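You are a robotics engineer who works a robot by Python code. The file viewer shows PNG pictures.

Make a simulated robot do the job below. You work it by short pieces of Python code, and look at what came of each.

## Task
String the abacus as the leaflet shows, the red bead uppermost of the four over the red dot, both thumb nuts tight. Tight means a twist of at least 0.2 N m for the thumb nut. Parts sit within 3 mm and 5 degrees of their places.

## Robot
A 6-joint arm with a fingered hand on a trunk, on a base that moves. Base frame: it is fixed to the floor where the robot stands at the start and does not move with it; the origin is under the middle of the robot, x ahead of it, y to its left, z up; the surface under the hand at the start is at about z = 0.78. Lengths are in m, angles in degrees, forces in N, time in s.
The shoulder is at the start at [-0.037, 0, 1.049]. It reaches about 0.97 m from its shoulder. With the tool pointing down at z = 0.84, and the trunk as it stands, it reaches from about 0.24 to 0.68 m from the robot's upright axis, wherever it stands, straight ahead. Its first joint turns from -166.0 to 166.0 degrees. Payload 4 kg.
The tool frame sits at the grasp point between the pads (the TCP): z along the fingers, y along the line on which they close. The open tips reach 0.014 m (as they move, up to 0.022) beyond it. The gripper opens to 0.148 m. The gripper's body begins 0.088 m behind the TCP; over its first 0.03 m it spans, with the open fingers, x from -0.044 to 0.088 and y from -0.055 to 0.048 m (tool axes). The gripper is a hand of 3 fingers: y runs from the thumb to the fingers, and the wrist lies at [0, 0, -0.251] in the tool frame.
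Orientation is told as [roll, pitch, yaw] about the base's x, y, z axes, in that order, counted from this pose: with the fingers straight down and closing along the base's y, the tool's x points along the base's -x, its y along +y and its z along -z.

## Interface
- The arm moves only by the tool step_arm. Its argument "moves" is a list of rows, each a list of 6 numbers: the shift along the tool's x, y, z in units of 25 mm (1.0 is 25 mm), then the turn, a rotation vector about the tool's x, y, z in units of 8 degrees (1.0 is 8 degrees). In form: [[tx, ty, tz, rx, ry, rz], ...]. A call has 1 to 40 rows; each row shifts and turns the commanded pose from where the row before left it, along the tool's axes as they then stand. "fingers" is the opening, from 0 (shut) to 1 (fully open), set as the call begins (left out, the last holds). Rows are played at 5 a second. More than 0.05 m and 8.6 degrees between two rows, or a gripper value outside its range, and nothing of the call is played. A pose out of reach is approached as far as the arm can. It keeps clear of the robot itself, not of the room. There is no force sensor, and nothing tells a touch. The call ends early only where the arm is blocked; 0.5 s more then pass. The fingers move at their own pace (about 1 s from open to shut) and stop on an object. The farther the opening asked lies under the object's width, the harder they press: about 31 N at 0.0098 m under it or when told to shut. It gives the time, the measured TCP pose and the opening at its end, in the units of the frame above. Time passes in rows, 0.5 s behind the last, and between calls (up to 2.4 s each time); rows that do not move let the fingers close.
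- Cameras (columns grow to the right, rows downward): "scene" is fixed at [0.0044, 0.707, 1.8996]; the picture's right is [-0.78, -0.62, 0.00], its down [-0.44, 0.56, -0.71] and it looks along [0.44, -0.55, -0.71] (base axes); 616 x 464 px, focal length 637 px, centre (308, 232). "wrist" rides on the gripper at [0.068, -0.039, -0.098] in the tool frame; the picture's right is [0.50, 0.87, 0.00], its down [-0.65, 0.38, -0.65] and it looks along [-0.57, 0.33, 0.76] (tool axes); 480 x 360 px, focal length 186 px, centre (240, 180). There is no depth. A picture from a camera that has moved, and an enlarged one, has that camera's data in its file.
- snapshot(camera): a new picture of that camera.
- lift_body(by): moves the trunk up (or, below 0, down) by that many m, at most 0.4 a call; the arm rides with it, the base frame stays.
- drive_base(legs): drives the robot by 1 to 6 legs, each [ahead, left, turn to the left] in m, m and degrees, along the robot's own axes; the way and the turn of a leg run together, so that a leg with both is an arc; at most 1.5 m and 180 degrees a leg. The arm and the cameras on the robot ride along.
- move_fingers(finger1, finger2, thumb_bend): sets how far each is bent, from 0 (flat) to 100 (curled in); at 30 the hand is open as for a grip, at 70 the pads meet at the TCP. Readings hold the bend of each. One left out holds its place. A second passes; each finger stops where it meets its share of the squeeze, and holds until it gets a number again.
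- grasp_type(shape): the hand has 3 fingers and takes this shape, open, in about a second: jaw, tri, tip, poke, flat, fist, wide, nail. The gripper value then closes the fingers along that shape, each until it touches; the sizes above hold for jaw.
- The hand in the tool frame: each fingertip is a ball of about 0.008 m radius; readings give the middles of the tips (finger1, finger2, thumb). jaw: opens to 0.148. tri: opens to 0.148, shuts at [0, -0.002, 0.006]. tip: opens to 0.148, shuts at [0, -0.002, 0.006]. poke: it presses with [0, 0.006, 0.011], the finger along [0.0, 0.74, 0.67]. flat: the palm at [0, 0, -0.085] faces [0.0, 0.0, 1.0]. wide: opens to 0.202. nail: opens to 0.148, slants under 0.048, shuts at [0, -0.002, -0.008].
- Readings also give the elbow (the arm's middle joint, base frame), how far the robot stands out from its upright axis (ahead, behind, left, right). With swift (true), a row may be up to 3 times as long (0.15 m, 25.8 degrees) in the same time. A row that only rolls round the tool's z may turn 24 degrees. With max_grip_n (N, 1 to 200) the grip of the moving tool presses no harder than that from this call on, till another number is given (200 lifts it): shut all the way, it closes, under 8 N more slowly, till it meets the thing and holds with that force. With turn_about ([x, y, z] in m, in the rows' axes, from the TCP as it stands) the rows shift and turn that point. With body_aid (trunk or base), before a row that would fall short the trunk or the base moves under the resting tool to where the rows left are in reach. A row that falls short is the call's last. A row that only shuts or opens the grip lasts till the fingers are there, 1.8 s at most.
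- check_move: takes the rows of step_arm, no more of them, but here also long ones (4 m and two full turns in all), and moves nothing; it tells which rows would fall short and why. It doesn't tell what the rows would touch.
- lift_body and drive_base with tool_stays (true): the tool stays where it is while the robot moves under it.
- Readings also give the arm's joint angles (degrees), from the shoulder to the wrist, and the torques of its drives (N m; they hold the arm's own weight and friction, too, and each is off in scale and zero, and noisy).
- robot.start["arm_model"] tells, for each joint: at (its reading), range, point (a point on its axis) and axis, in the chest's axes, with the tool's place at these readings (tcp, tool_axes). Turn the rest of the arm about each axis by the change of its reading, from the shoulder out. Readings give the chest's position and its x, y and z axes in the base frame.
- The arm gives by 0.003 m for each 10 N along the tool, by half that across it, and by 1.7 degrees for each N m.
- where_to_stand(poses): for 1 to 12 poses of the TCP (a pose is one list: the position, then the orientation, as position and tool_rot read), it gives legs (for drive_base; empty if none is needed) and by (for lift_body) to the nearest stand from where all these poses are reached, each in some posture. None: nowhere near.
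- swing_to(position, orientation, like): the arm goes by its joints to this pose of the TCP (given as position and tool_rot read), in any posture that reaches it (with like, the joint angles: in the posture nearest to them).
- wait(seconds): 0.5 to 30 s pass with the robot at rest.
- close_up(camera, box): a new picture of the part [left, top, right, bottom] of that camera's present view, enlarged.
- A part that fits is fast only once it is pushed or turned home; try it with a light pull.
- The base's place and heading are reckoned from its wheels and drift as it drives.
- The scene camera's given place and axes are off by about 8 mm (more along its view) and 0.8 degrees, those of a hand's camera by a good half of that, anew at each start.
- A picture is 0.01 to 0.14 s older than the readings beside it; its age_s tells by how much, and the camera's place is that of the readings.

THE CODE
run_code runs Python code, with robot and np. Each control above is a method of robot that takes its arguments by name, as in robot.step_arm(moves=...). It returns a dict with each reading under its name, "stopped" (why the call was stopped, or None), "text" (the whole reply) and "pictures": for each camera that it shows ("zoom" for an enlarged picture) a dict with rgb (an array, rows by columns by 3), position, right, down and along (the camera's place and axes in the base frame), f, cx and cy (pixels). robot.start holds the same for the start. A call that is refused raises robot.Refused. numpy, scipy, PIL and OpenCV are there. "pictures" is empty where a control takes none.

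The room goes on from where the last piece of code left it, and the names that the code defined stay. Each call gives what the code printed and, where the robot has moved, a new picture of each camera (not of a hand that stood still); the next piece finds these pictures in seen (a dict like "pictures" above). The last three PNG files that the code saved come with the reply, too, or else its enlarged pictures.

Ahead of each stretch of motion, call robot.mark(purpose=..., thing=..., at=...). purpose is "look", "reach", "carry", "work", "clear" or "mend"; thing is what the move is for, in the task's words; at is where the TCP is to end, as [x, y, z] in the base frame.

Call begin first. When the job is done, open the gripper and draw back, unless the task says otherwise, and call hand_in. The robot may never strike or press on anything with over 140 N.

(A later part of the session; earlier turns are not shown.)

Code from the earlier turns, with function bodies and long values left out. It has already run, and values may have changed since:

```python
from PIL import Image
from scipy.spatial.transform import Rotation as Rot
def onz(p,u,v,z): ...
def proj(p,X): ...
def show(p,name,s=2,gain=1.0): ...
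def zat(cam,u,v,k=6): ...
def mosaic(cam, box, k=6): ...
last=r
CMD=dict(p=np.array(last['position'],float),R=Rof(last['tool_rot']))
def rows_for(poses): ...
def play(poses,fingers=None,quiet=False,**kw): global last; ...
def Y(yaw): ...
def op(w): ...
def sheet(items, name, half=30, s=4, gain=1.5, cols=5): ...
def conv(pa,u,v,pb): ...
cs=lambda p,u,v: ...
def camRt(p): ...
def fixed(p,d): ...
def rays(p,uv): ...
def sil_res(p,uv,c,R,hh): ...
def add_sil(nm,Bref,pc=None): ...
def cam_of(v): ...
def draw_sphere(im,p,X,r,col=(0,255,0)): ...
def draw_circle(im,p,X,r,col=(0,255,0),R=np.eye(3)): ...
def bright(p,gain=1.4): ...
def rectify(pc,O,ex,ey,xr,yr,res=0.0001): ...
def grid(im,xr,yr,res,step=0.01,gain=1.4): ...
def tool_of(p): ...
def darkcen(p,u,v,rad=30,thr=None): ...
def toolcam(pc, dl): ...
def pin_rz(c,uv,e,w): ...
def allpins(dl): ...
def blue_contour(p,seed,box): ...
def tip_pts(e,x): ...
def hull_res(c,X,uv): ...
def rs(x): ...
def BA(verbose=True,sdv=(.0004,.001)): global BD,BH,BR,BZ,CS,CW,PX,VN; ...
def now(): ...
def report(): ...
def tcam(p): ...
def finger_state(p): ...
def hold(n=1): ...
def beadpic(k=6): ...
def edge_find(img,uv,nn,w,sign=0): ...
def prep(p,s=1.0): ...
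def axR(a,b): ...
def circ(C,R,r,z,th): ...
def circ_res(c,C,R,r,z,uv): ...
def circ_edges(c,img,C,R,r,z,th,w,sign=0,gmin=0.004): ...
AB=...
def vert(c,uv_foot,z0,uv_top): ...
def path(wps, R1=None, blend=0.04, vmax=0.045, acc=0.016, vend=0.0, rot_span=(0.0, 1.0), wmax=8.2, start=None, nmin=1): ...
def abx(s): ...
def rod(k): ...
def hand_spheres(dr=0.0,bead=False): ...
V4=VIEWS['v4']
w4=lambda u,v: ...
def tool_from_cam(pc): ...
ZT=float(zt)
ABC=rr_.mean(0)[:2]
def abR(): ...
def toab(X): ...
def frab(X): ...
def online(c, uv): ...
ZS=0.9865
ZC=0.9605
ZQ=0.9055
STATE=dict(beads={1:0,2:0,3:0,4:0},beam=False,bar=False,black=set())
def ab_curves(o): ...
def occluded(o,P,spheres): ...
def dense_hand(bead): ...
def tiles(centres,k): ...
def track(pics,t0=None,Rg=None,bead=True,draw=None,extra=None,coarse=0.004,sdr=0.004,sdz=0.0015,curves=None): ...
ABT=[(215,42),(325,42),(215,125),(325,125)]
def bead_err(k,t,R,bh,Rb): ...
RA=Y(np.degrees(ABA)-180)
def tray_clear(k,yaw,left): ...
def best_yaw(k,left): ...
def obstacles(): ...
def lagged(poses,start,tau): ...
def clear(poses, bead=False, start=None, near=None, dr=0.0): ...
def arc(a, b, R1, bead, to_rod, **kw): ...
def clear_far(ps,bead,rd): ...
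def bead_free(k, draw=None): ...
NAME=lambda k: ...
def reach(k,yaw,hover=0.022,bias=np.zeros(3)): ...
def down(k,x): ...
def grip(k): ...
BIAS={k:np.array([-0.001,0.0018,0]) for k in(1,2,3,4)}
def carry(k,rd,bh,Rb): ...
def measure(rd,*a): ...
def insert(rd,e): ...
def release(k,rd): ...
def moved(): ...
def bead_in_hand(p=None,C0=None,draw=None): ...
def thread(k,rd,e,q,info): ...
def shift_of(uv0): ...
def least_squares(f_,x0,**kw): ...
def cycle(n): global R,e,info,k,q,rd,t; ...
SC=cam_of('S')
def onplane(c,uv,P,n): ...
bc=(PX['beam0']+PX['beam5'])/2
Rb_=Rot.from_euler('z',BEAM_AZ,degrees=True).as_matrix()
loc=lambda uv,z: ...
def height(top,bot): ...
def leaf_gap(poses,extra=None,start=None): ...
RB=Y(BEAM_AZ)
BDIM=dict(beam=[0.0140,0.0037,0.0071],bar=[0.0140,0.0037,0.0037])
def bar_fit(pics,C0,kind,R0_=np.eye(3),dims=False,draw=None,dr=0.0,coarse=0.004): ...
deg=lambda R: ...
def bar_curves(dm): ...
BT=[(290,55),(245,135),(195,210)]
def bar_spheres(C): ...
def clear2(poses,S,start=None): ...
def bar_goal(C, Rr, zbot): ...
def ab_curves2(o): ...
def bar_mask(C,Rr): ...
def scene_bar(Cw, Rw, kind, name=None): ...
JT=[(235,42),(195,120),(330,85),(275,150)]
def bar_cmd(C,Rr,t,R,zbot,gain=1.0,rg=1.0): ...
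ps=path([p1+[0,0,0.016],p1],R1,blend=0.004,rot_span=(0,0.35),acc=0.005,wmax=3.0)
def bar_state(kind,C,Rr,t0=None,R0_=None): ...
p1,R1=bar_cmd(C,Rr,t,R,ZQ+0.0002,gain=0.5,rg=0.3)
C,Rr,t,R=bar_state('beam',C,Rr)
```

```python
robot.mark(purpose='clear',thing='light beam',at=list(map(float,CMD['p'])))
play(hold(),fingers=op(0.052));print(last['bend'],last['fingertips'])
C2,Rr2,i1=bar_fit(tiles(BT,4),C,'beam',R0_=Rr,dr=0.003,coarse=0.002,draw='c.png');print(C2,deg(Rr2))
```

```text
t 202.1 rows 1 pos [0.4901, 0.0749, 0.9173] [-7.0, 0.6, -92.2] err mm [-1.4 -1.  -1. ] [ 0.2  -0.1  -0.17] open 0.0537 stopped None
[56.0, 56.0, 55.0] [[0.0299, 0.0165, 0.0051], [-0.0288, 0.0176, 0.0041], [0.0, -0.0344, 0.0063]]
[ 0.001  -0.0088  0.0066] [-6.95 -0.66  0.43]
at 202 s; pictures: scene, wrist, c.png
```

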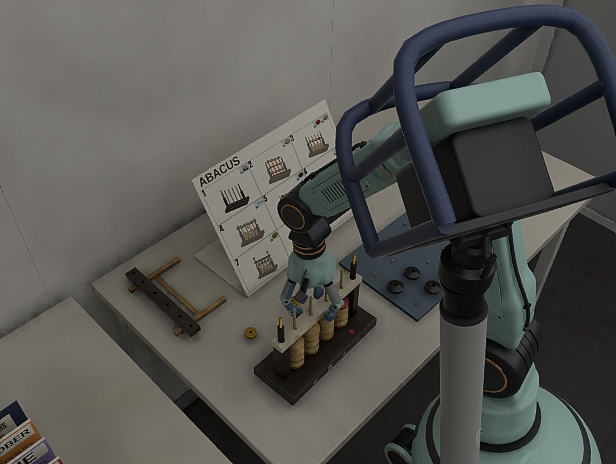

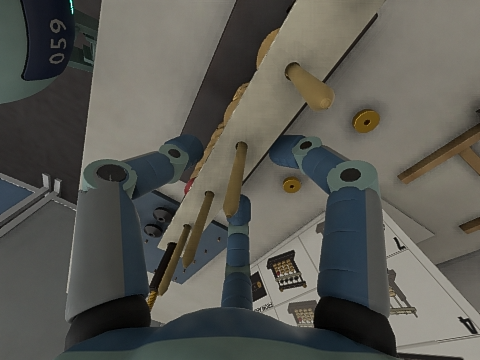

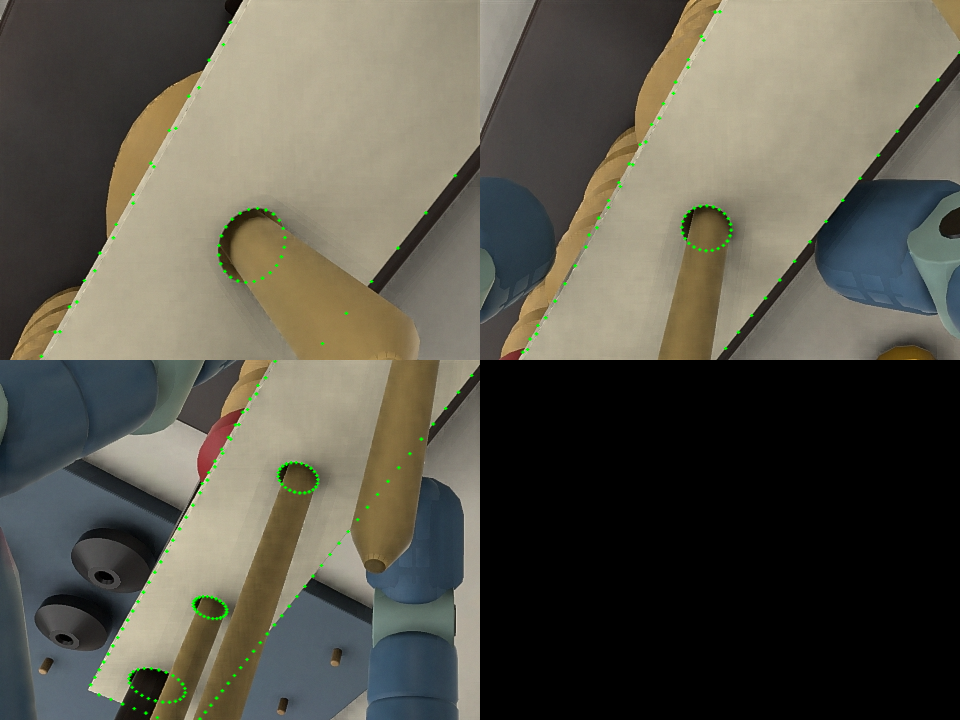

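```python
BEAMS=np.array([[q_,s_,ZQ+.007+z_,.0058] for q_ in(-.01,0,.01) for s_ in np.linspace(-.118,.118,48) for z_ in(-.003,.003)])
def ab_curves3(o):
    P,T,K=ab_curves2(o);keep_=~occluded(o,P,BEAMS)|(P[:,2]>ZQ+.014);return P[keep_],T[keep_],K[keep_]
def measure(rd,*a):
    t,R,info=track(tiles(ABT,4),t0=CMD['p']+BIAS[rd],draw='b.png',curves=ab_curves3);bh,Rb,tilt,q=bead_in_hand(draw='a.png');e=bead_err(rd,t,R,bh,Rb)
    print('over rod',rd,a[:1],'true-cmd',np.round((t-CMD['p'])*1000,1),'bead-rod',np.round(e*1000,1),'tilt',np.round(tilt,1),'q',round(q,2),info)
    return t,R,e,q,info
for k_ in BIAS: BIAS[k_]=np.array([-0.0007,0.0006,0])
TB=np.array([0.0,-0.0002,-0.0008]);G=np.array([0,0,0.0099])
cycle(16)
```

```text
--- bead 17
reach (1, 0) rows 15 gap 0.0112 true-cmd [ 0.7 -0.5 -1. ] q 0.91 open 0.0525 [56.0, 56.0, 56.0]
bead in tool [ 0.3 -0.7  9.7]
grip (1, 0) open 0.0343 bead in hand [0.7 0.1 9.3] [ 0.6 -0.9] 0.95
over rod 4 (12,) true-cmd [-0.4  1.3 -0.4] bead-rod [1.8 1.9 6.8] tilt [ 0.6 -1.1] q 0.94 {'n': {'base': 40, 'dot': 10, 'end': 5, 'nut': 23, 'rod2': 47, 'rod3': 81, 'rod4': 31}, 'med': 0.36, 'sd': array([0.06, 0.04, 0.24])}
over rod 4 () true-cmd [-0.1  0.9  0. ] bead-rod [  0.4  -0.  -15.1] tilt [ 0.6 -1.1] q 0.95 {'n': {'base': 17, 'dot': 11, 'end': 6, 'nut': 17, 'rod2': 48, 'rod3': 71, 'rod4': 13}, 'med': 0.42, 'sd': array([0.08, 0.03, 0.2 ])}
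abacus shift px [(0, 0, 1.0), (0, 0, 1.0), (0, 0, 1.0), (0, 0, 0.99)] t 212.0
at 212 s; pictures: scene, wrist, b.png, a.png
```

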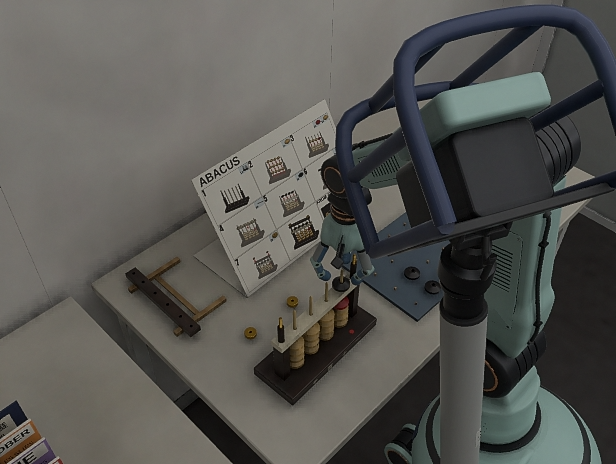

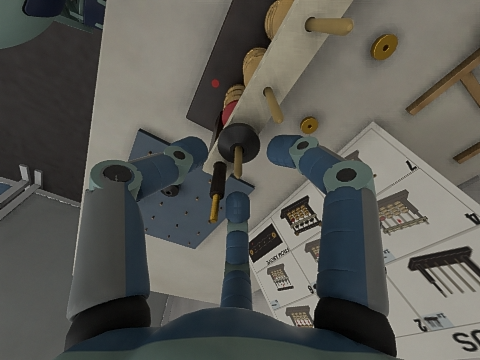

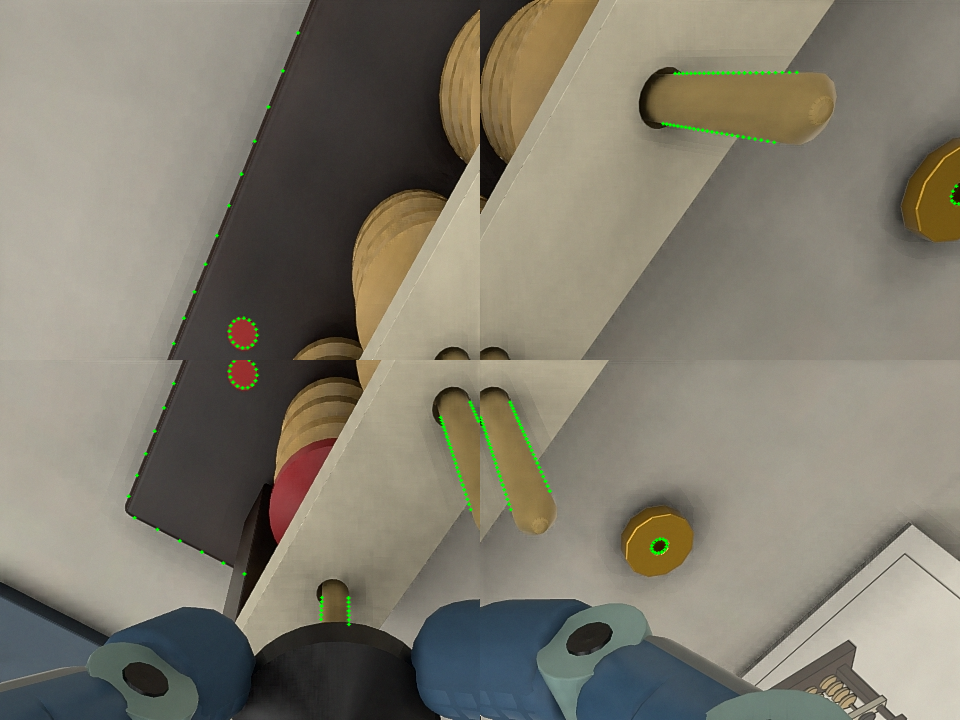

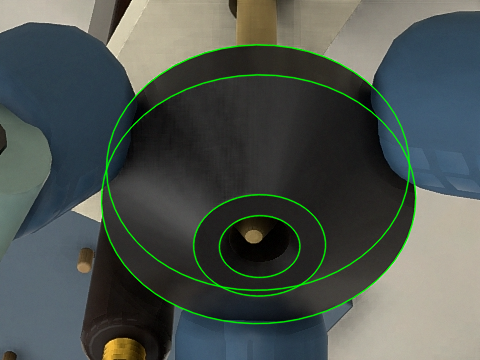

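```python
def thread(k,rd,e,q,info):
    assert np.linalg.norm(e[:2])<0.004 and 0.004<e[2]<0.012 and q>0.6 and info['med']<0.7 and info['sd'][:2].max()<0.4,'hover'
    insert(rd,e*[.85,.85,1]);t,R,e,q,info=measure(rd)
    assert np.linalg.norm(e[:2])<0.0015 and e[2]<-0.012,'not threaded'
    release(k,rd)
TB=np.array([0.0005,-0.0003,-0.0007]);G=np.array([0,0,0.0098])
for n in (17,18,19): cycle(n)
p=mosaic('scene',[250,245,385,380],6);show(p,'c.png',1,1.5)
```

```text
--- bead 18
reach (0, 1) rows 13 gap 0.0048 true-cmd [-0.2 -1.2 -0.8] q 0.94 open 0.048 [57.0, 57.0, 57.0]
bead in tool [1.  0.7 9.7]
grip (0, 1) open 0.0343 bead in hand [0.8 0.3 9.2] [ 0.4 -0.3] 0.95
over rod 3 (13,) true-cmd [-0.1 -0.4 -1. ] bead-rod [ 1.1 -1.   6.2] tilt [-0.  -0.5] q 0.94 {'n': {'base': 48, 'dot': 9, 'nut': 8, 'rod1': 47, 'rod2': 88, 'rod3': 34}, 'med': 0.32, 'sd': array([0.06, 0.05, 0.27])}
over rod 3 () true-cmd [-0.5 -0.4 -1.3] bead-rod [ -0.1  -0.1 -15.8] tilt [ 0.2 -0.3] q 0.93 {'n': {'base': 22, 'dot': 10, 'nut': 24, 'rod1': 47, 'rod2': 70, 'rod3': 9}, 'med': 0.52, 'sd': array([0.08, 0.03, 0.35])}
abacus shift px [(0, 0, 1.0), (0, 0, 1.0), (0, 0, 1.0), (0, 0, 0.99)] t 221.7
--- bead 19
reach (1, 1) rows 14 gap 0.0111 true-cmd [ 1.  -2.1 -1.2] q 0.92 open 0.0462 [57.0, 57.0, 58.0]
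bead in tool [ 1.7 -0.6  9.3]
grip (1, 1) open 0.0284 bead in hand [2.1 0.4 9.2] [0.7 0.1] 0.96
over rod 2 (15,) true-cmd [-1.5  0.1 -0.1] bead-rod [ 0.4 -0.8  7.1] tilt [-0.1 -1.1] q 0.95 {'n': {'base': 42, 'dot': 10, 'nut': 9, 'rod1': 92, 'rod2': 35, 'round': 18, 'stud': 18}, 'med': 0.31, 'sd': array([0.06, 0.04, 0.26])}
over rod 2 () true-cmd [-1.   0.5 -2.1] bead-rod [  0.4   0.2 -17.4] tilt [-0.3 -0.9] q 0.89 {'n': {'base': 21, 'nut': 14, 'rod1': 70, 'rod2': 8, 'round': 19, 'stud': 20}, 'med': 0.46, 'sd': array([0.08, 0.02, 0.36])}
abacus shift px [(0, 0, 1.0), (0, 0, 1.0), (0, 0, 1.0), (0, 0, 0.98)] t 231.9
--- bead 20
reach (0, 2) rows 16 gap 0.0113 true-cmd [ 1.9 -1.5  0. ] q 0.88 open 0.0483 [57.0, 57.0, 57.0]
bead in tool [ 1.1 -1.4 10.5]
grip (0, 2) open 0.0325 bead in hand [ 1.5 -0.3 10.1] [ 0.4 -0.1] 0.95
over rod 1 (16,) true-cmd [-1.5  0.7 -0.3] bead-rod [ 0.7 -0.3  5.4] tilt [ 0.5 -0.5] q 0.92 {'n': {'base': 37, 'nut': 13, 'rod1': 35, 'round': 29, 'stud': 30}, 'med': 0.37, 'sd': array([0.14, 0.13, 0.36])}
over rod 1 () true-cmd [-2.1  1.6  0.6] bead-rod [ -0.5   0.  -13.5] tilt [2.4 1. ] q 0.9 {'n': {'base': 23, 'rod1': 11, 'round': 26, 'stud': 24}, 'med': 0.23, 'sd': array([0.17, 0.16, 0.52])}
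abacus shift px [(0, 0, 1.0), (0, 0, 0.99), (0, 0, 1.0), (0, 0, 0.99)] t 243.0
at 243 s; pictures: scene, wrist, b.png, a.png, c.png
```

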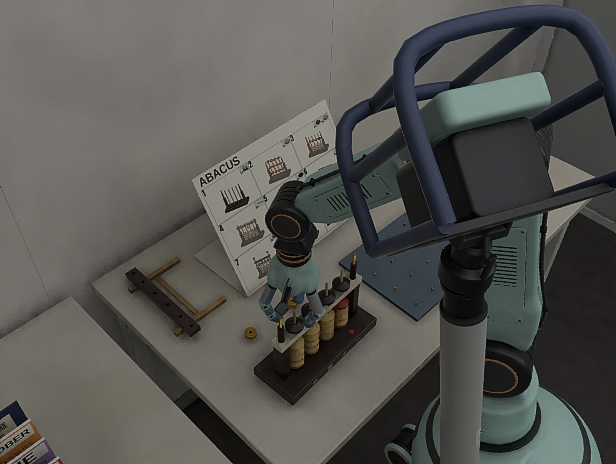

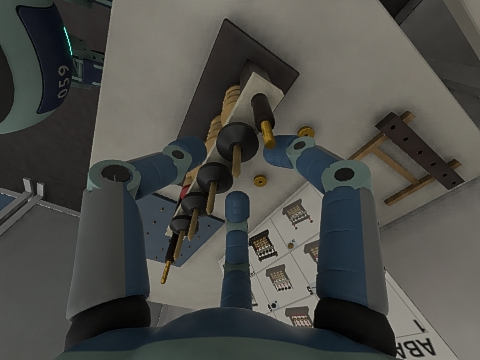

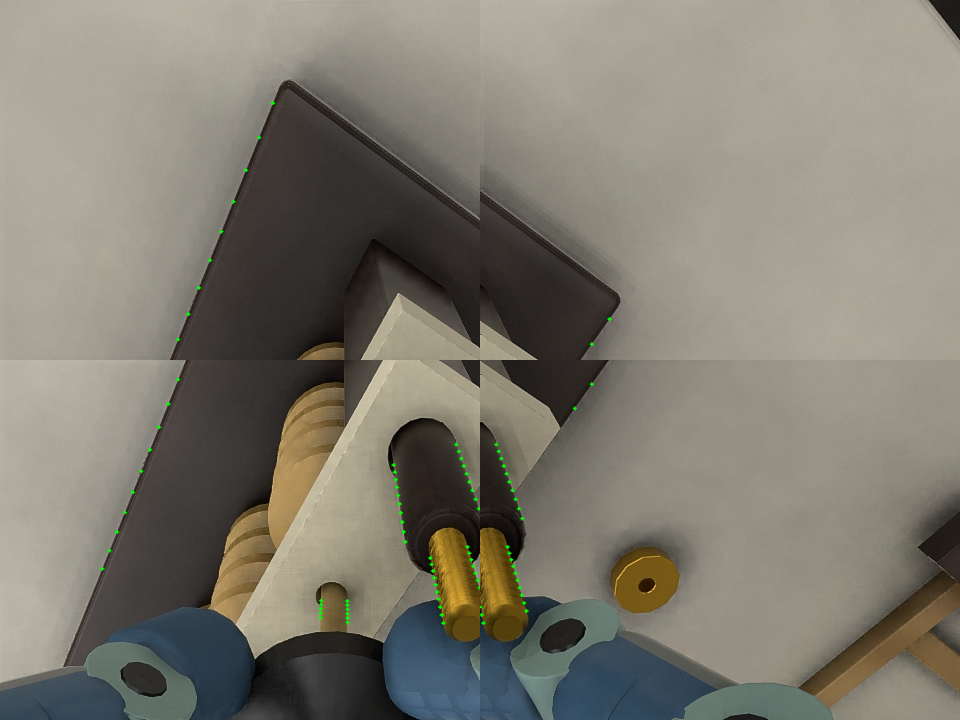

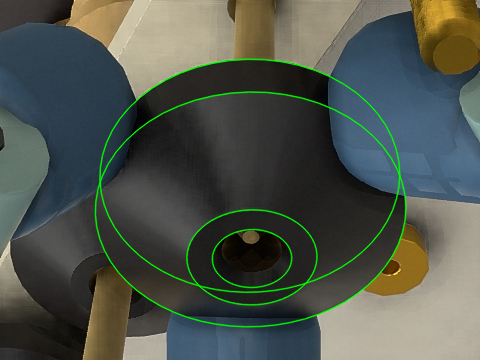

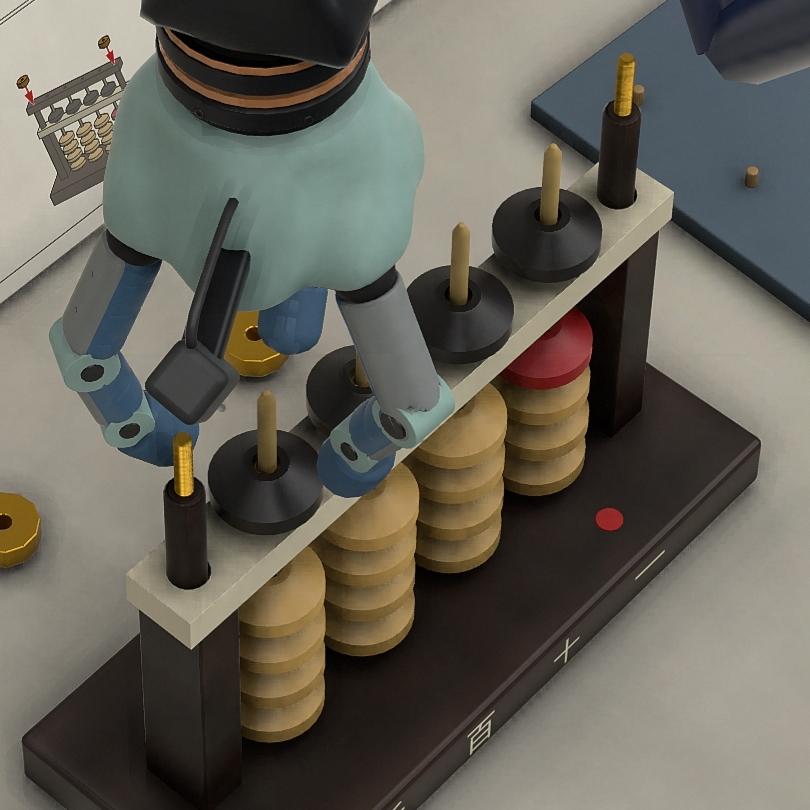

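```python
GB=np.array([0,-0.0078,0.0102]);BARC=np.r_[bc[:2],0.796]+Rb_@[0,0.08,0];tgt=BARC-RB@GB;print(tgt)
p_=CMD['p'];ps=path([np.r_[p_[:2],1.04],[0.60,0.18,1.02],tgt+[-0.006,0.0,0.09],tgt+[0,0,0.03]],RB,blend=[(0.025,0.04),0.07,(0.06,0.04)],rot_span=(0.17,0.9),acc=(0.016,0.012))
print(len(ps),clear(ps,near=p_,dr=0.005),leaf_gap(ps));ck=robot.check_move(moves=rows_for(ps+[(tgt,RB)]))['text'];print(ck.split('\n')[0]);assert ck.startswith('every')
robot.mark(purpose='reach',thing='dark top bar',at=list(map(float,tgt)))
play(ps,fingers=op(0.058));print(last['bend'],last['joint angles'],last['chest position'])
pics=tiles([(290,45),(245,125),(200,200)],4)
C,Rr,info=bar_fit(pics,GB+[0,0,0.03],'bar',dims=True,draw='a.png',dr=0.006);print(C,deg(Rr),info)
```

```text
[0.8211 0.2165 0.8062]
19 (0.0143, 'stud', 0.16, array([0.488, 0.146, 1.01 ])) (0.0757, 18, array([0.787, 0.212, 0.906]))
every row is in reach
t 247.2 rows 19 pos [0.8213, 0.2163, 0.8338] [0.1, -0.1, -5.0] err mm [ 0.2 -0.2 -2.4] [ 0.09 -0.11  0.06] open 0.0586 stopped None
[55.0, 55.0, 54.0] [-14.9, 56.9, 0.0, 41.9, -2.8, 71.1, -69.4] [0.1155, 0.0389, 1.0535]
[-0.0001 -0.009   0.0385] [0.02 0.08 0.15] {'n': {'e-1': 48, 'e1': 62, 'end': 8, 'h-106': 24, 'h-23': 35, 'h-69': 24, 'h23': 22, 'h69': 24, 'low': 30}, 'med': 0.15, 'sd': array([0.05, 0.03, 0.12, 0.17, 0.06, 0.02]), 'dims': array([0.0139, 0.0037, 0.0035])}
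at 247 s; pictures: scene, wrist, a.png
```

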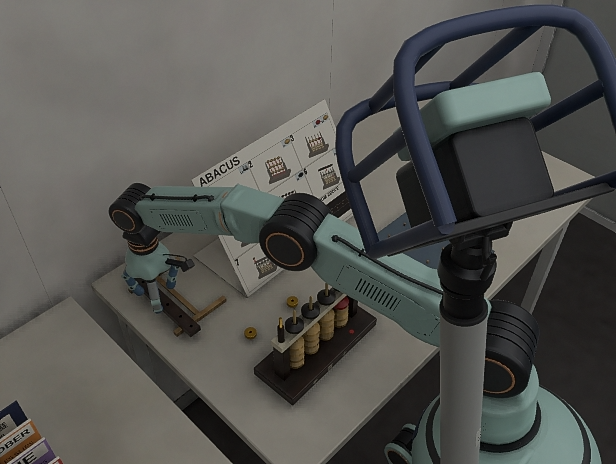

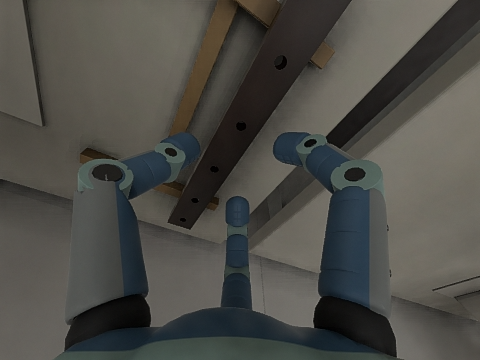

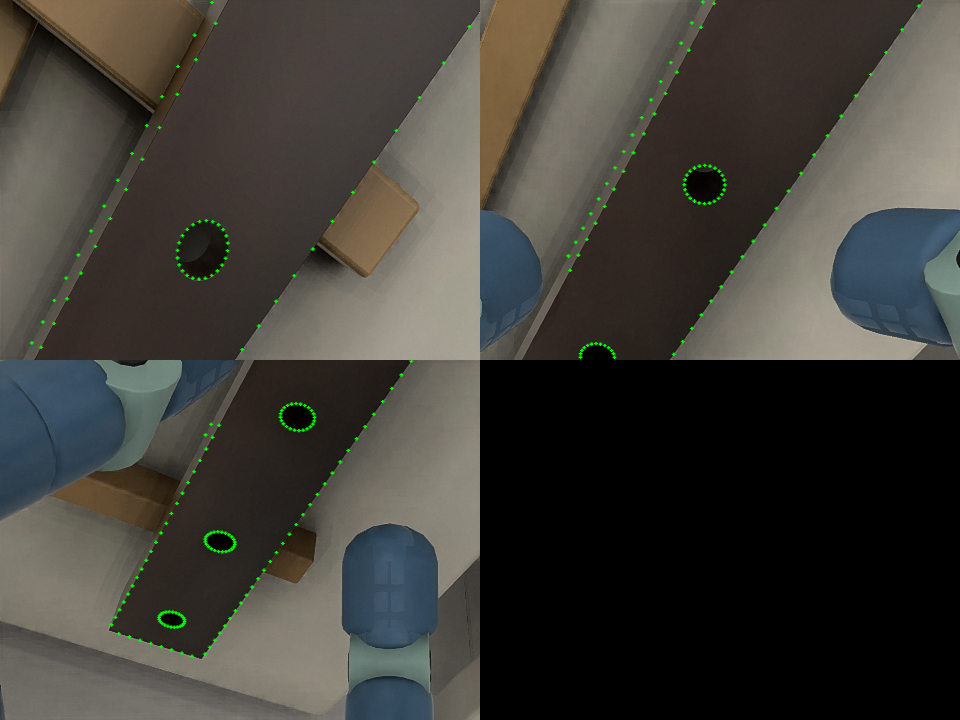

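```python
BDIM['bar']=[0.014,0.0037,0.0035]
play(path([CMD['p']+CMD['R']@(C-GB)],acc=0.009))
C,Rr,info=bar_fit(tiles(BT,4),GB,'bar',dr=0.006);print(C,deg(Rr),info['med'])
assert abs(C[1]-GB[1])<0.002 and 0.0082<C[2]<0.012
play(hold(2),fingers=op(0.033),max_grip_n=16);print(last['bend'],last['fingertips'],last['joint torques'])
C,Rr,info=bar_fit(tiles(BT,4),GB,'bar',dr=-0.003,draw='a.png');print(C,deg(Rr),info)
```

```text
t 248.3 rows 4 pos [0.8225, 0.215, 0.8062] [0.1, -0.1, -5.0] err mm [ 1.4 -0.2 -1.7] [ 0.09 -0.11  0.06] open 0.0586 stopped None
[-0.0003 -0.0078  0.0116] [ 0.04 -0.04  0.16] 0.21
t 249.6 rows 2 pos [0.8225, 0.2152, 0.8059] [0.1, -0.1, -5.0] err mm [ 1.4 -0.  -2. ] [ 0.09 -0.11  0.06] open 0.0354 stopped None
[68.0, 68.0, 59.0] [[0.0117, 0.0108, 0.0025], [-0.0108, 0.011, 0.0019], [0.0, -0.0267, 0.0048]] [-1.78, -26.79, -0.32, -6.67, -0.06, -0.12, 0.02]
[-0.0002 -0.0071  0.0105] [-2.44 -0.03  0.28] {'n': {'e-1': 54, 'e1': 50, 'end': 8, 'h-106': 24, 'h-23': 24, 'h-69': 24, 'h23': 24, 'h69': 24, 'low': 32}, 'med': 0.25, 'sd': array([0.04, 0.03, 0.07, 0.15, 0.04, 0.02]), 'dims': array([0.014 , 0.0037, 0.0035])}
at 250 s; pictures: scene, wrist, a.png
```

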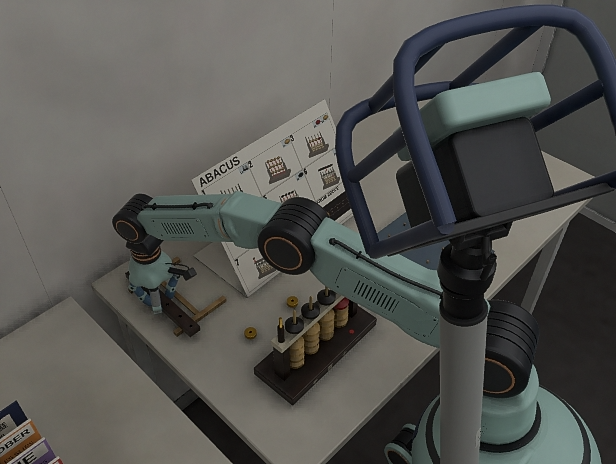

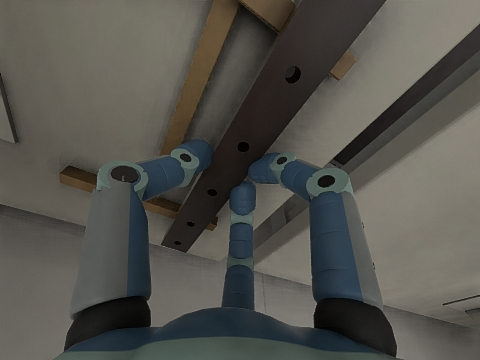

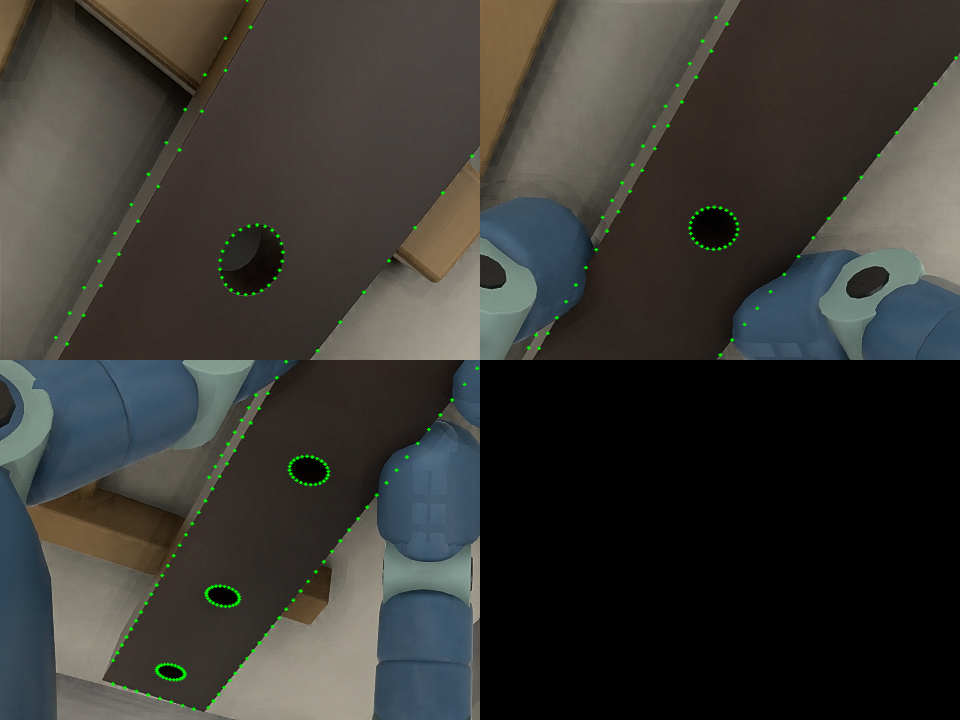

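```python
q_=CMD['p']+[0,0,-0.0034]
robot.mark(purpose='mend',thing='grip on the dark top bar',at=list(map(float,q_)))
play(hold()+[((CMD['p']+q_)/2,CMD['R']),(q_,CMD['R'])],fingers=op(0.05));print(last['bend'])
C,Rr,info=bar_fit(tiles(BT,4),GB,'bar',dr=0.003);print(C,deg(Rr),info['med'])
assert abs(C[1]-GB[1])<0.002 and 0.0065<C[2]<0.0095
play(hold(),fingers=0,max_grip_n=16);print(last['bend'],last['fingertips'],last['joint torques'])
C,Rr,info=bar_fit(tiles(BT,4),C,'bar',dr=-0.003,draw='a.png');print(C,deg(Rr),info)
```

```text
t 251.1 rows 3 pos [0.8204, 0.2145, 0.8027] [0.1, -0.1, -5.0] err mm [-0.7 -0.7 -1.8] [ 0.09 -0.11  0.06] open 0.0501 stopped None
[57.0, 57.0, 56.0]
[-0.0007 -0.0073  0.0078] [ 0.02 -0.02 -0.08] 0.23
t 252.2 rows 1 pos [0.8205, 0.2147, 0.8031] [0.1, -0.1, -5.0] err mm [-0.6 -0.5 -1.4] [ 0.09 -0.11  0.06] open 0.0355 stopped None
[62.0, 62.0, 58.0] [[0.0192, 0.012, 0.0059], [-0.0187, 0.0123, 0.0057], [0.0001, -0.0302, 0.0063]] [-1.58, -25.54, -0.28, -6.1, -0.08, -0.06, -0.02]
[-0.0007 -0.0085  0.0077] [ 0.05 -0.01 -0.35] {'n': {'e-1': 54, 'e1': 55, 'end': 5, 'h-106': 24, 'h-23': 24, 'h-69': 24, 'h23': 24, 'h69': 24, 'low': 33}, 'med': 0.21, 'sd': array([0.04, 0.02, 0.07, 0.14, 0.04, 0.02]), 'dims': array([0.014 , 0.0037, 0.0035])}
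at 252 s; pictures: scene, wrist, a.png
```

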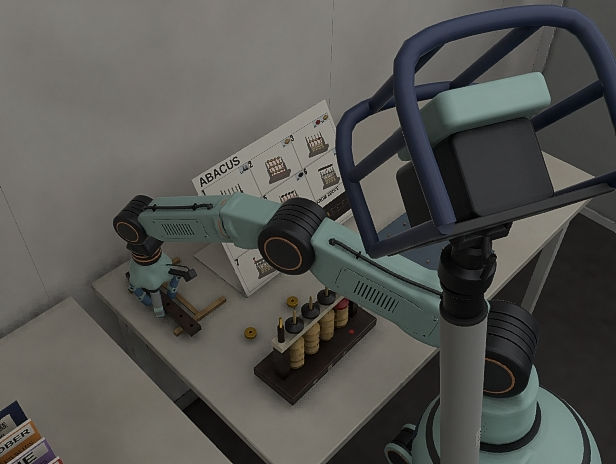

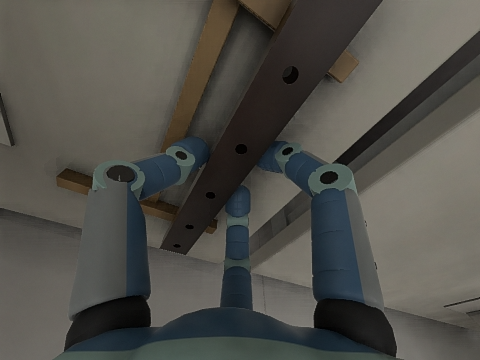

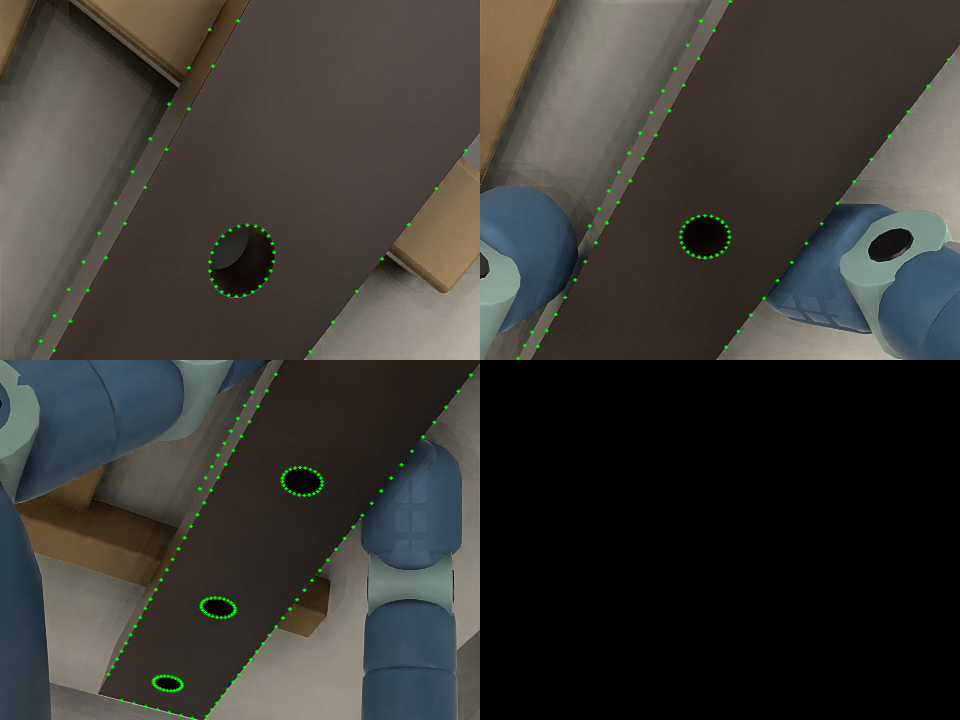

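```python
Ce=C+[-0.0003,-0.0002,-0.0018];Re=Rot.from_rotvec([-7,-0.4,0.4],degrees=True).as_matrix()
hv,Rt=bar_goal(Ce,Re,ZS+0.010);p_=CMD['p']
ps=path([p_+[0,0,0.04],[0.74,0.20,0.94],[0.62,0.16,1.03],hv+[0.03,0.01,0.024],hv],Rt,blend=[(0.02,0.03),0.06,0.07,0.03],rot_span=(0.2,0.94),acc=(0.012,0.008),vmax=0.045,wmax=8.0)
S_=np.vstack([bar_spheres(C),hand_spheres()]);print(len(ps),clear2(ps,S_),leaf_gap(ps,bar_spheres(C)));ck=robot.check_move(moves=rows_for(ps))['text'];print(ck.split('\n')[0])
assert ck.startswith('every') and clear2(ps,S_)[0]>0.005 and leaf_gap(ps,bar_spheres(C))[0]>0.015
robot.mark(purpose='carry',thing='dark top bar onto the studs',at=list(map(float,bar_goal(Ce,Re,ZC)[0])))
play(ps);print(last['bend'])
C,Rr,info=bar_fit(tiles(BT,4),Ce,'bar',R0_=Re,dr=-0.006,draw='c.png');print(C,deg(Rr),info)
ab_curves2_old=ab_curves2
C,Rr,t,R=bar_state('bar',C,Rr)
```

```text
20 (0.0054, 'stud', 0, array([0.491, 0.078, 1.008])) (0.0352, 27, array([0.695, 0.185, 0.973]))
every row is in reach
t 256.7 rows 20 pos [0.4917, 0.0764, 1.006] [-6.7, 0.4, -92.0] err mm [ 0.6 -2.  -2.3] [-0.03 -0.3   0.11] open 0.0311 stopped None
[69.0, 71.0, 58.0]
[ 0.0029 -0.0111  0.0092] [-5.17 -3.74 -3.42] {'n': {'e-1': 33, 'e1': 46, 'h-106': 20, 'h-23': 24, 'h-69': 24, 'h23': 22, 'h69': 22, 'low': 26}, 'med': 0.47, 'sd': array([0.05, 0.03, 0.08, 0.17, 0.05, 0.03]), 'dims': array([0.014 , 0.0037, 0.0035])}
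in hand [  2.9 -11.3   9.1] [-3.34 -3.72 -3.39] med 0.26 | tool-cmd [-0.1  0.  -1.6] [ 0.02 -0.02  0.08] {'base': 25, 'dot': 9, 'nut': 14} 0.26
bar vs abacus: back,left mm [-3.06  3.94] underside z 0.9921 turn about back,left,up [-3.08  3.61  4.07] 
scene {106: array([1.3 , 1.11]), 69: array([1.32, 1.2 ]), 23: array([1.31, 1.29]), -23: array([1.34, 1.36]), -69: array([1.33, 1.44]), -106: array([1.33, 1.54])} [-0.7, -9.36, -0.3, -5.65, 0.03, 0.13, -0.05]
at 257 s; pictures: scene, wrist, c.png, a.png, b.png
```

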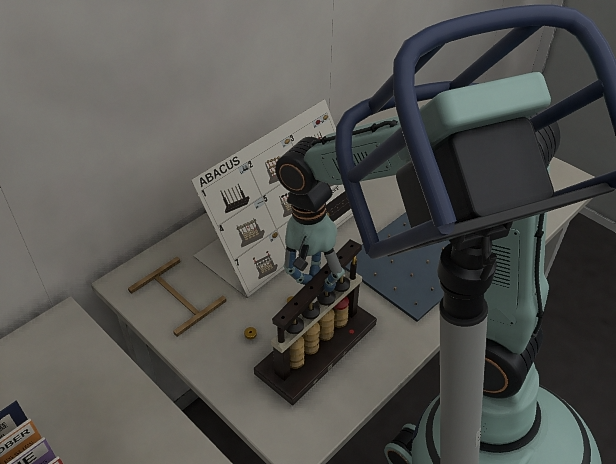

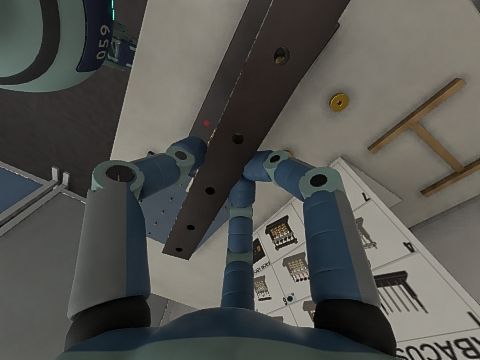

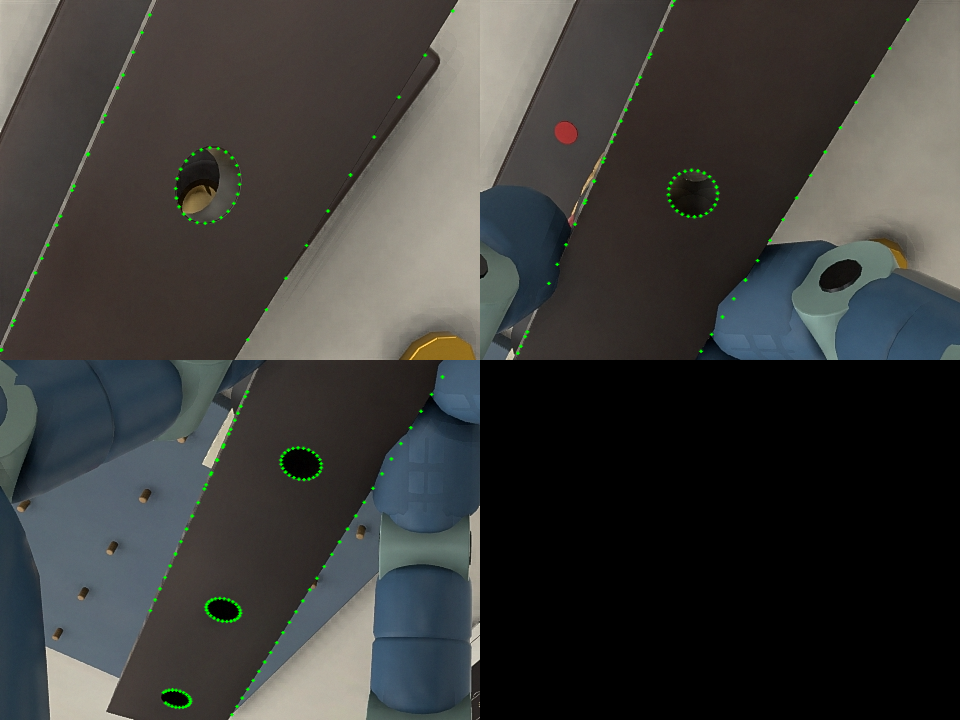

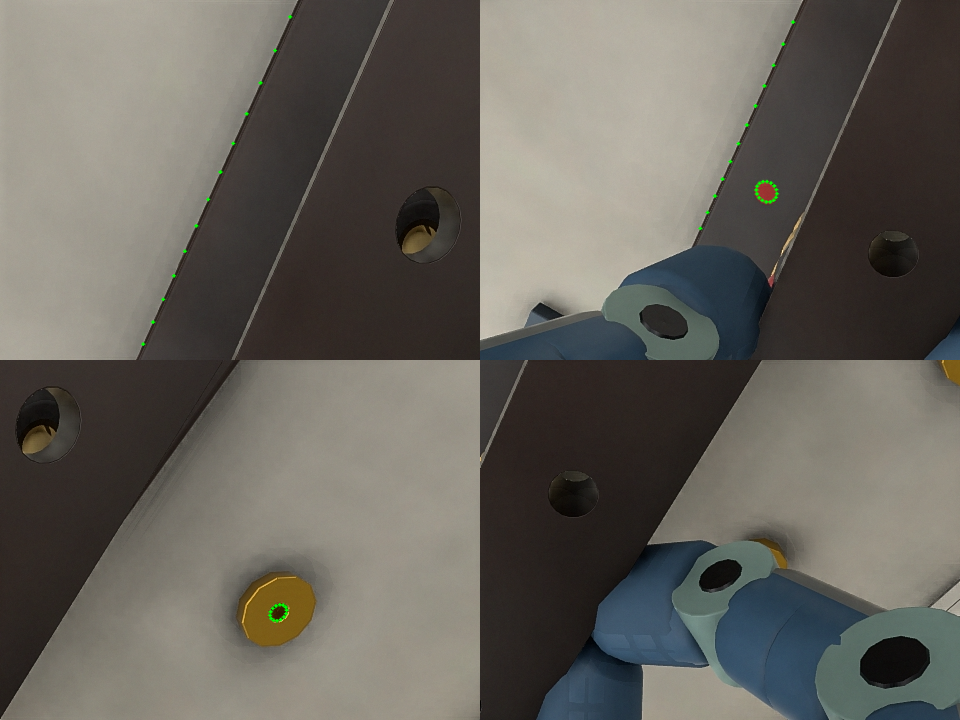

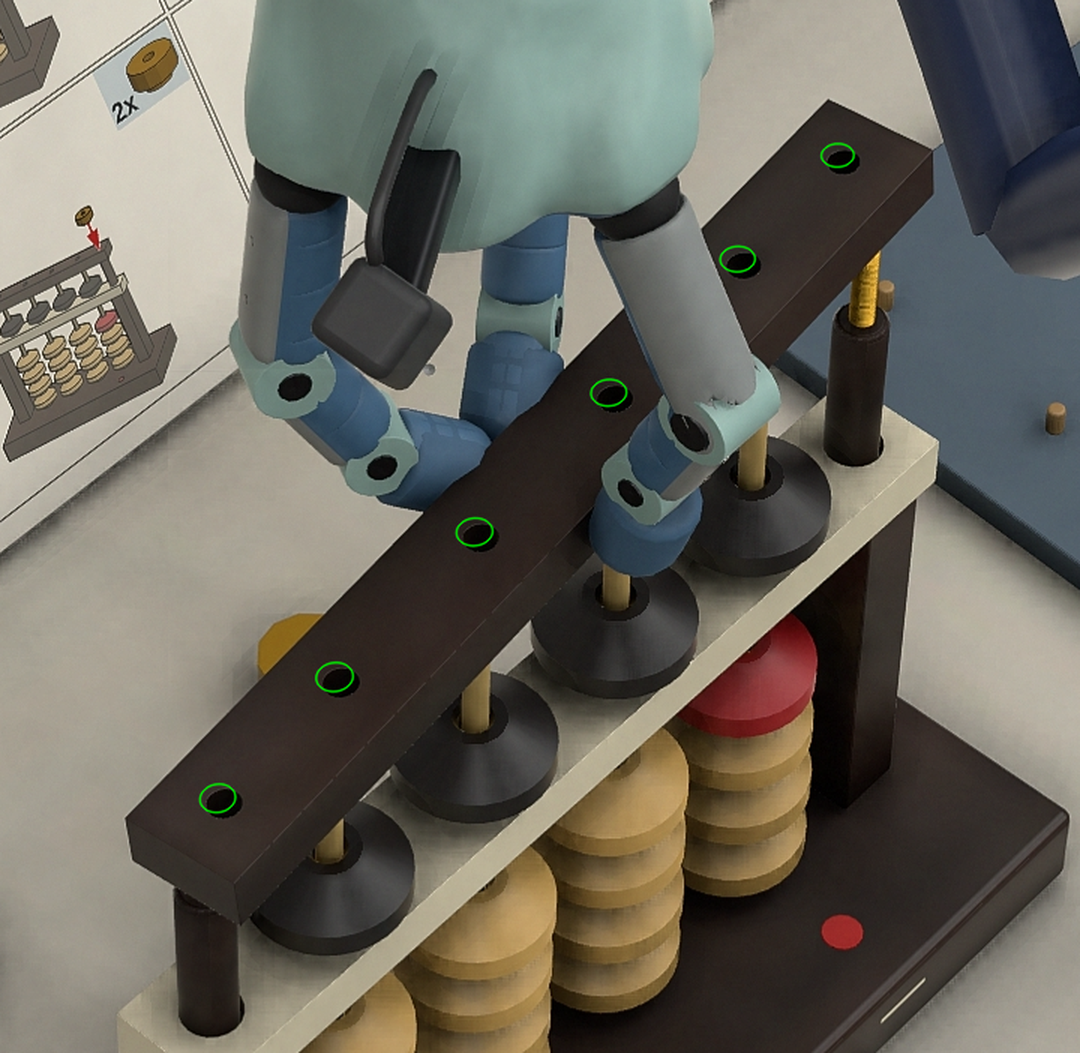

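```python
def bar_curves(dm):
    w,r1,r2=dm;P=[];T=[];K=[]
    for xh in(106,69,23,-23,-69,-106):
        r_=r2 if abs(xh)>100 else r1
        for a in np.linspace(0,2*np.pi,24,endpoint=False): P.append([xh/1000+r_*np.cos(a),r_*np.sin(a),-.007]);T.append([-np.sin(a),np.cos(a),0]);K.append('h%d'%xh)
    for a in np.radians(np.linspace(50,135,30)): P.append([.069+r1*np.cos(a),r1*np.sin(a),.007]);T.append([-np.sin(a),np.cos(a),0]);K.append('in')
    for sg in(1,-1):
        for x_ in np.linspace(-.117,.117,60): P.append([x_,sg*w,-.007]);T.append([1,0,0]);K.append('e%d'%sg)
    for y_ in np.linspace(-.011,.011,8): P.append([-.12,y_,-.007]);T.append([0,1,0]);K.append('end')
    return np.array(P),np.array(T,float),np.array(K)
BT=[(285,55),(240,135),(195,218)]
for r0 in(-2,-5):
    C_,Rr_,info=bar_fit(tiles(BT,4),C,'bar',R0_=Rot.from_rotvec([r0,-3.7,-3.4],degrees=True).as_matrix(),dr=-0.006,draw='c.png',coarse=0.001);print(C_,deg(Rr_),info)
print(moved(),shift_of(AB['sR']))
Image.fromarray(bright(zat('scene',285,325,6),1.8)).resize((1232,928),Image.LANCZOS).save('b.png')
```

```text
[ 0.0029 -0.0113  0.0091] [-3.28 -3.7  -3.38] {'n': {'e-1': 35, 'e1': 50, 'end': 5, 'h-106': 24, 'h-23': 24, 'h-69': 24, 'h23': 24, 'h69': 21, 'in': 28}, 'med': 0.26, 'sd': array([0.03, 0.03, 0.06, 0.15, 0.04, 0.02]), 'dims': array([0.014 , 0.0037, 0.0035])}
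[ 0.0029 -0.0113  0.0091] [-3.29 -3.71 -3.38] {'n': {'e-1': 36, 'e1': 52, 'end': 5, 'h-106': 24, 'h-23': 24, 'h-69': 24, 'h23': 24, 'h69': 19, 'in': 28}, 'med': 0.24, 'sd': array([0.04, 0.03, 0.07, 0.15, 0.04, 0.02]), 'dims': array([0.014 , 0.0037, 0.0035])}
[(0, 0, 1.0), (0, 0, 0.99), (0, 0, 1.0), (0, 0, 0.99)] (-17, -15, 0.31)
at 257 s; pictures: c.png, b.png
```

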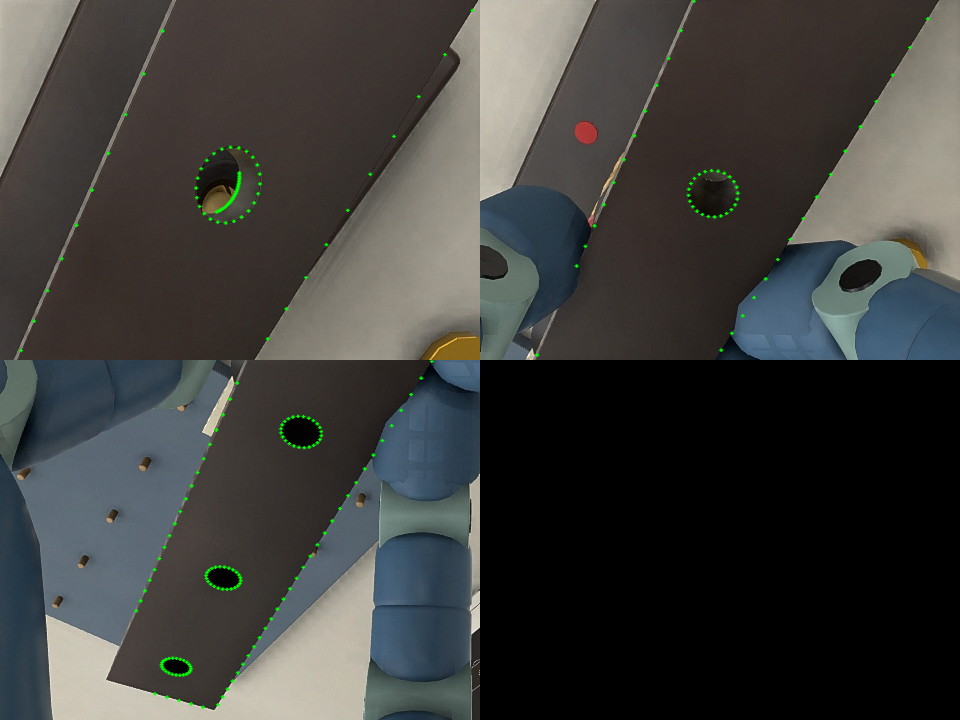

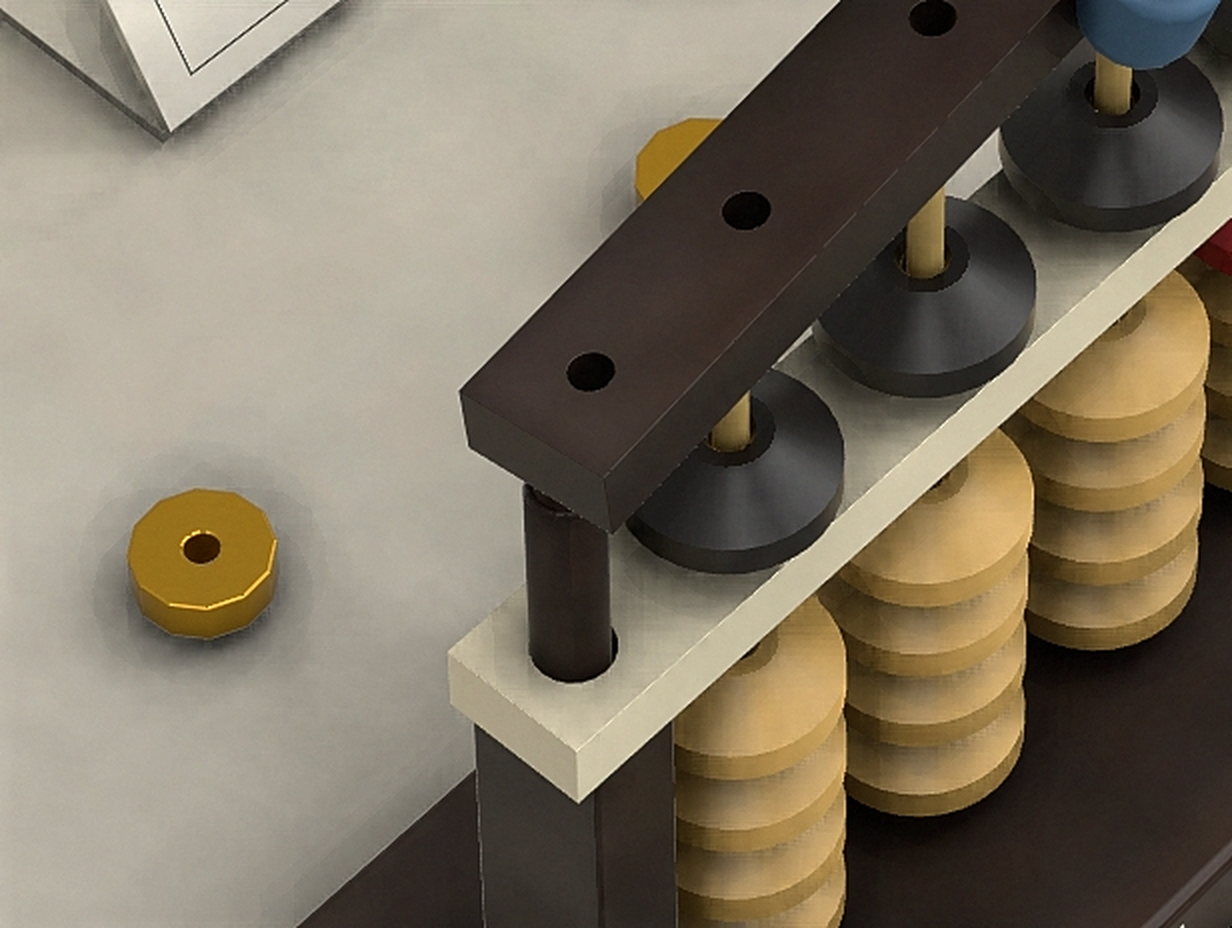

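```python
c4=cam_of('v4');img=prep(V4)
for nm,a,b,ax in(('front',[-.055,-.125,.802],[-.055,.04,.802],0),('back',[.055,-.12,.802],[.055,-.03,.802],0),('right',[-.05,-.135,.802],[-.015,-.135,.802],1)):
    P=frab(np.linspace(a,b,30));uv=proj(c4,P);tg=uv[-1]-uv[0];nn=np.tile(np.array([tg[1],-tg[0]])/np.linalg.norm(tg),(30,1))
    e_,m,ok=edge_find(img,uv,nn,8);X=toab(np.array([onz(c4,*u,.802) for u in e_[ok]]));print(nm,np.round(np.percentile(X[:,ax],[15,50,85])*1000,2),np.round(X[[0,-1],ax]*1000,2))
print(toab(PX['dot']),toab(PX['r2']),toab(PX['r3']))
```

```text
front [-54.92 -54.74 -54.71] [-54.78 -55.69]
back [54.2  54.24 54.28] [54.34 54.25]
right [-134.53 -134.49 -134.44] [-134.51 -134.44]
[-0.0361 -0.0692  0.8034] [-0.0001  0.0229  0.9736] [-0.     -0.023   0.9736]
at 257 s; pictures: none, as the robot has not moved
```

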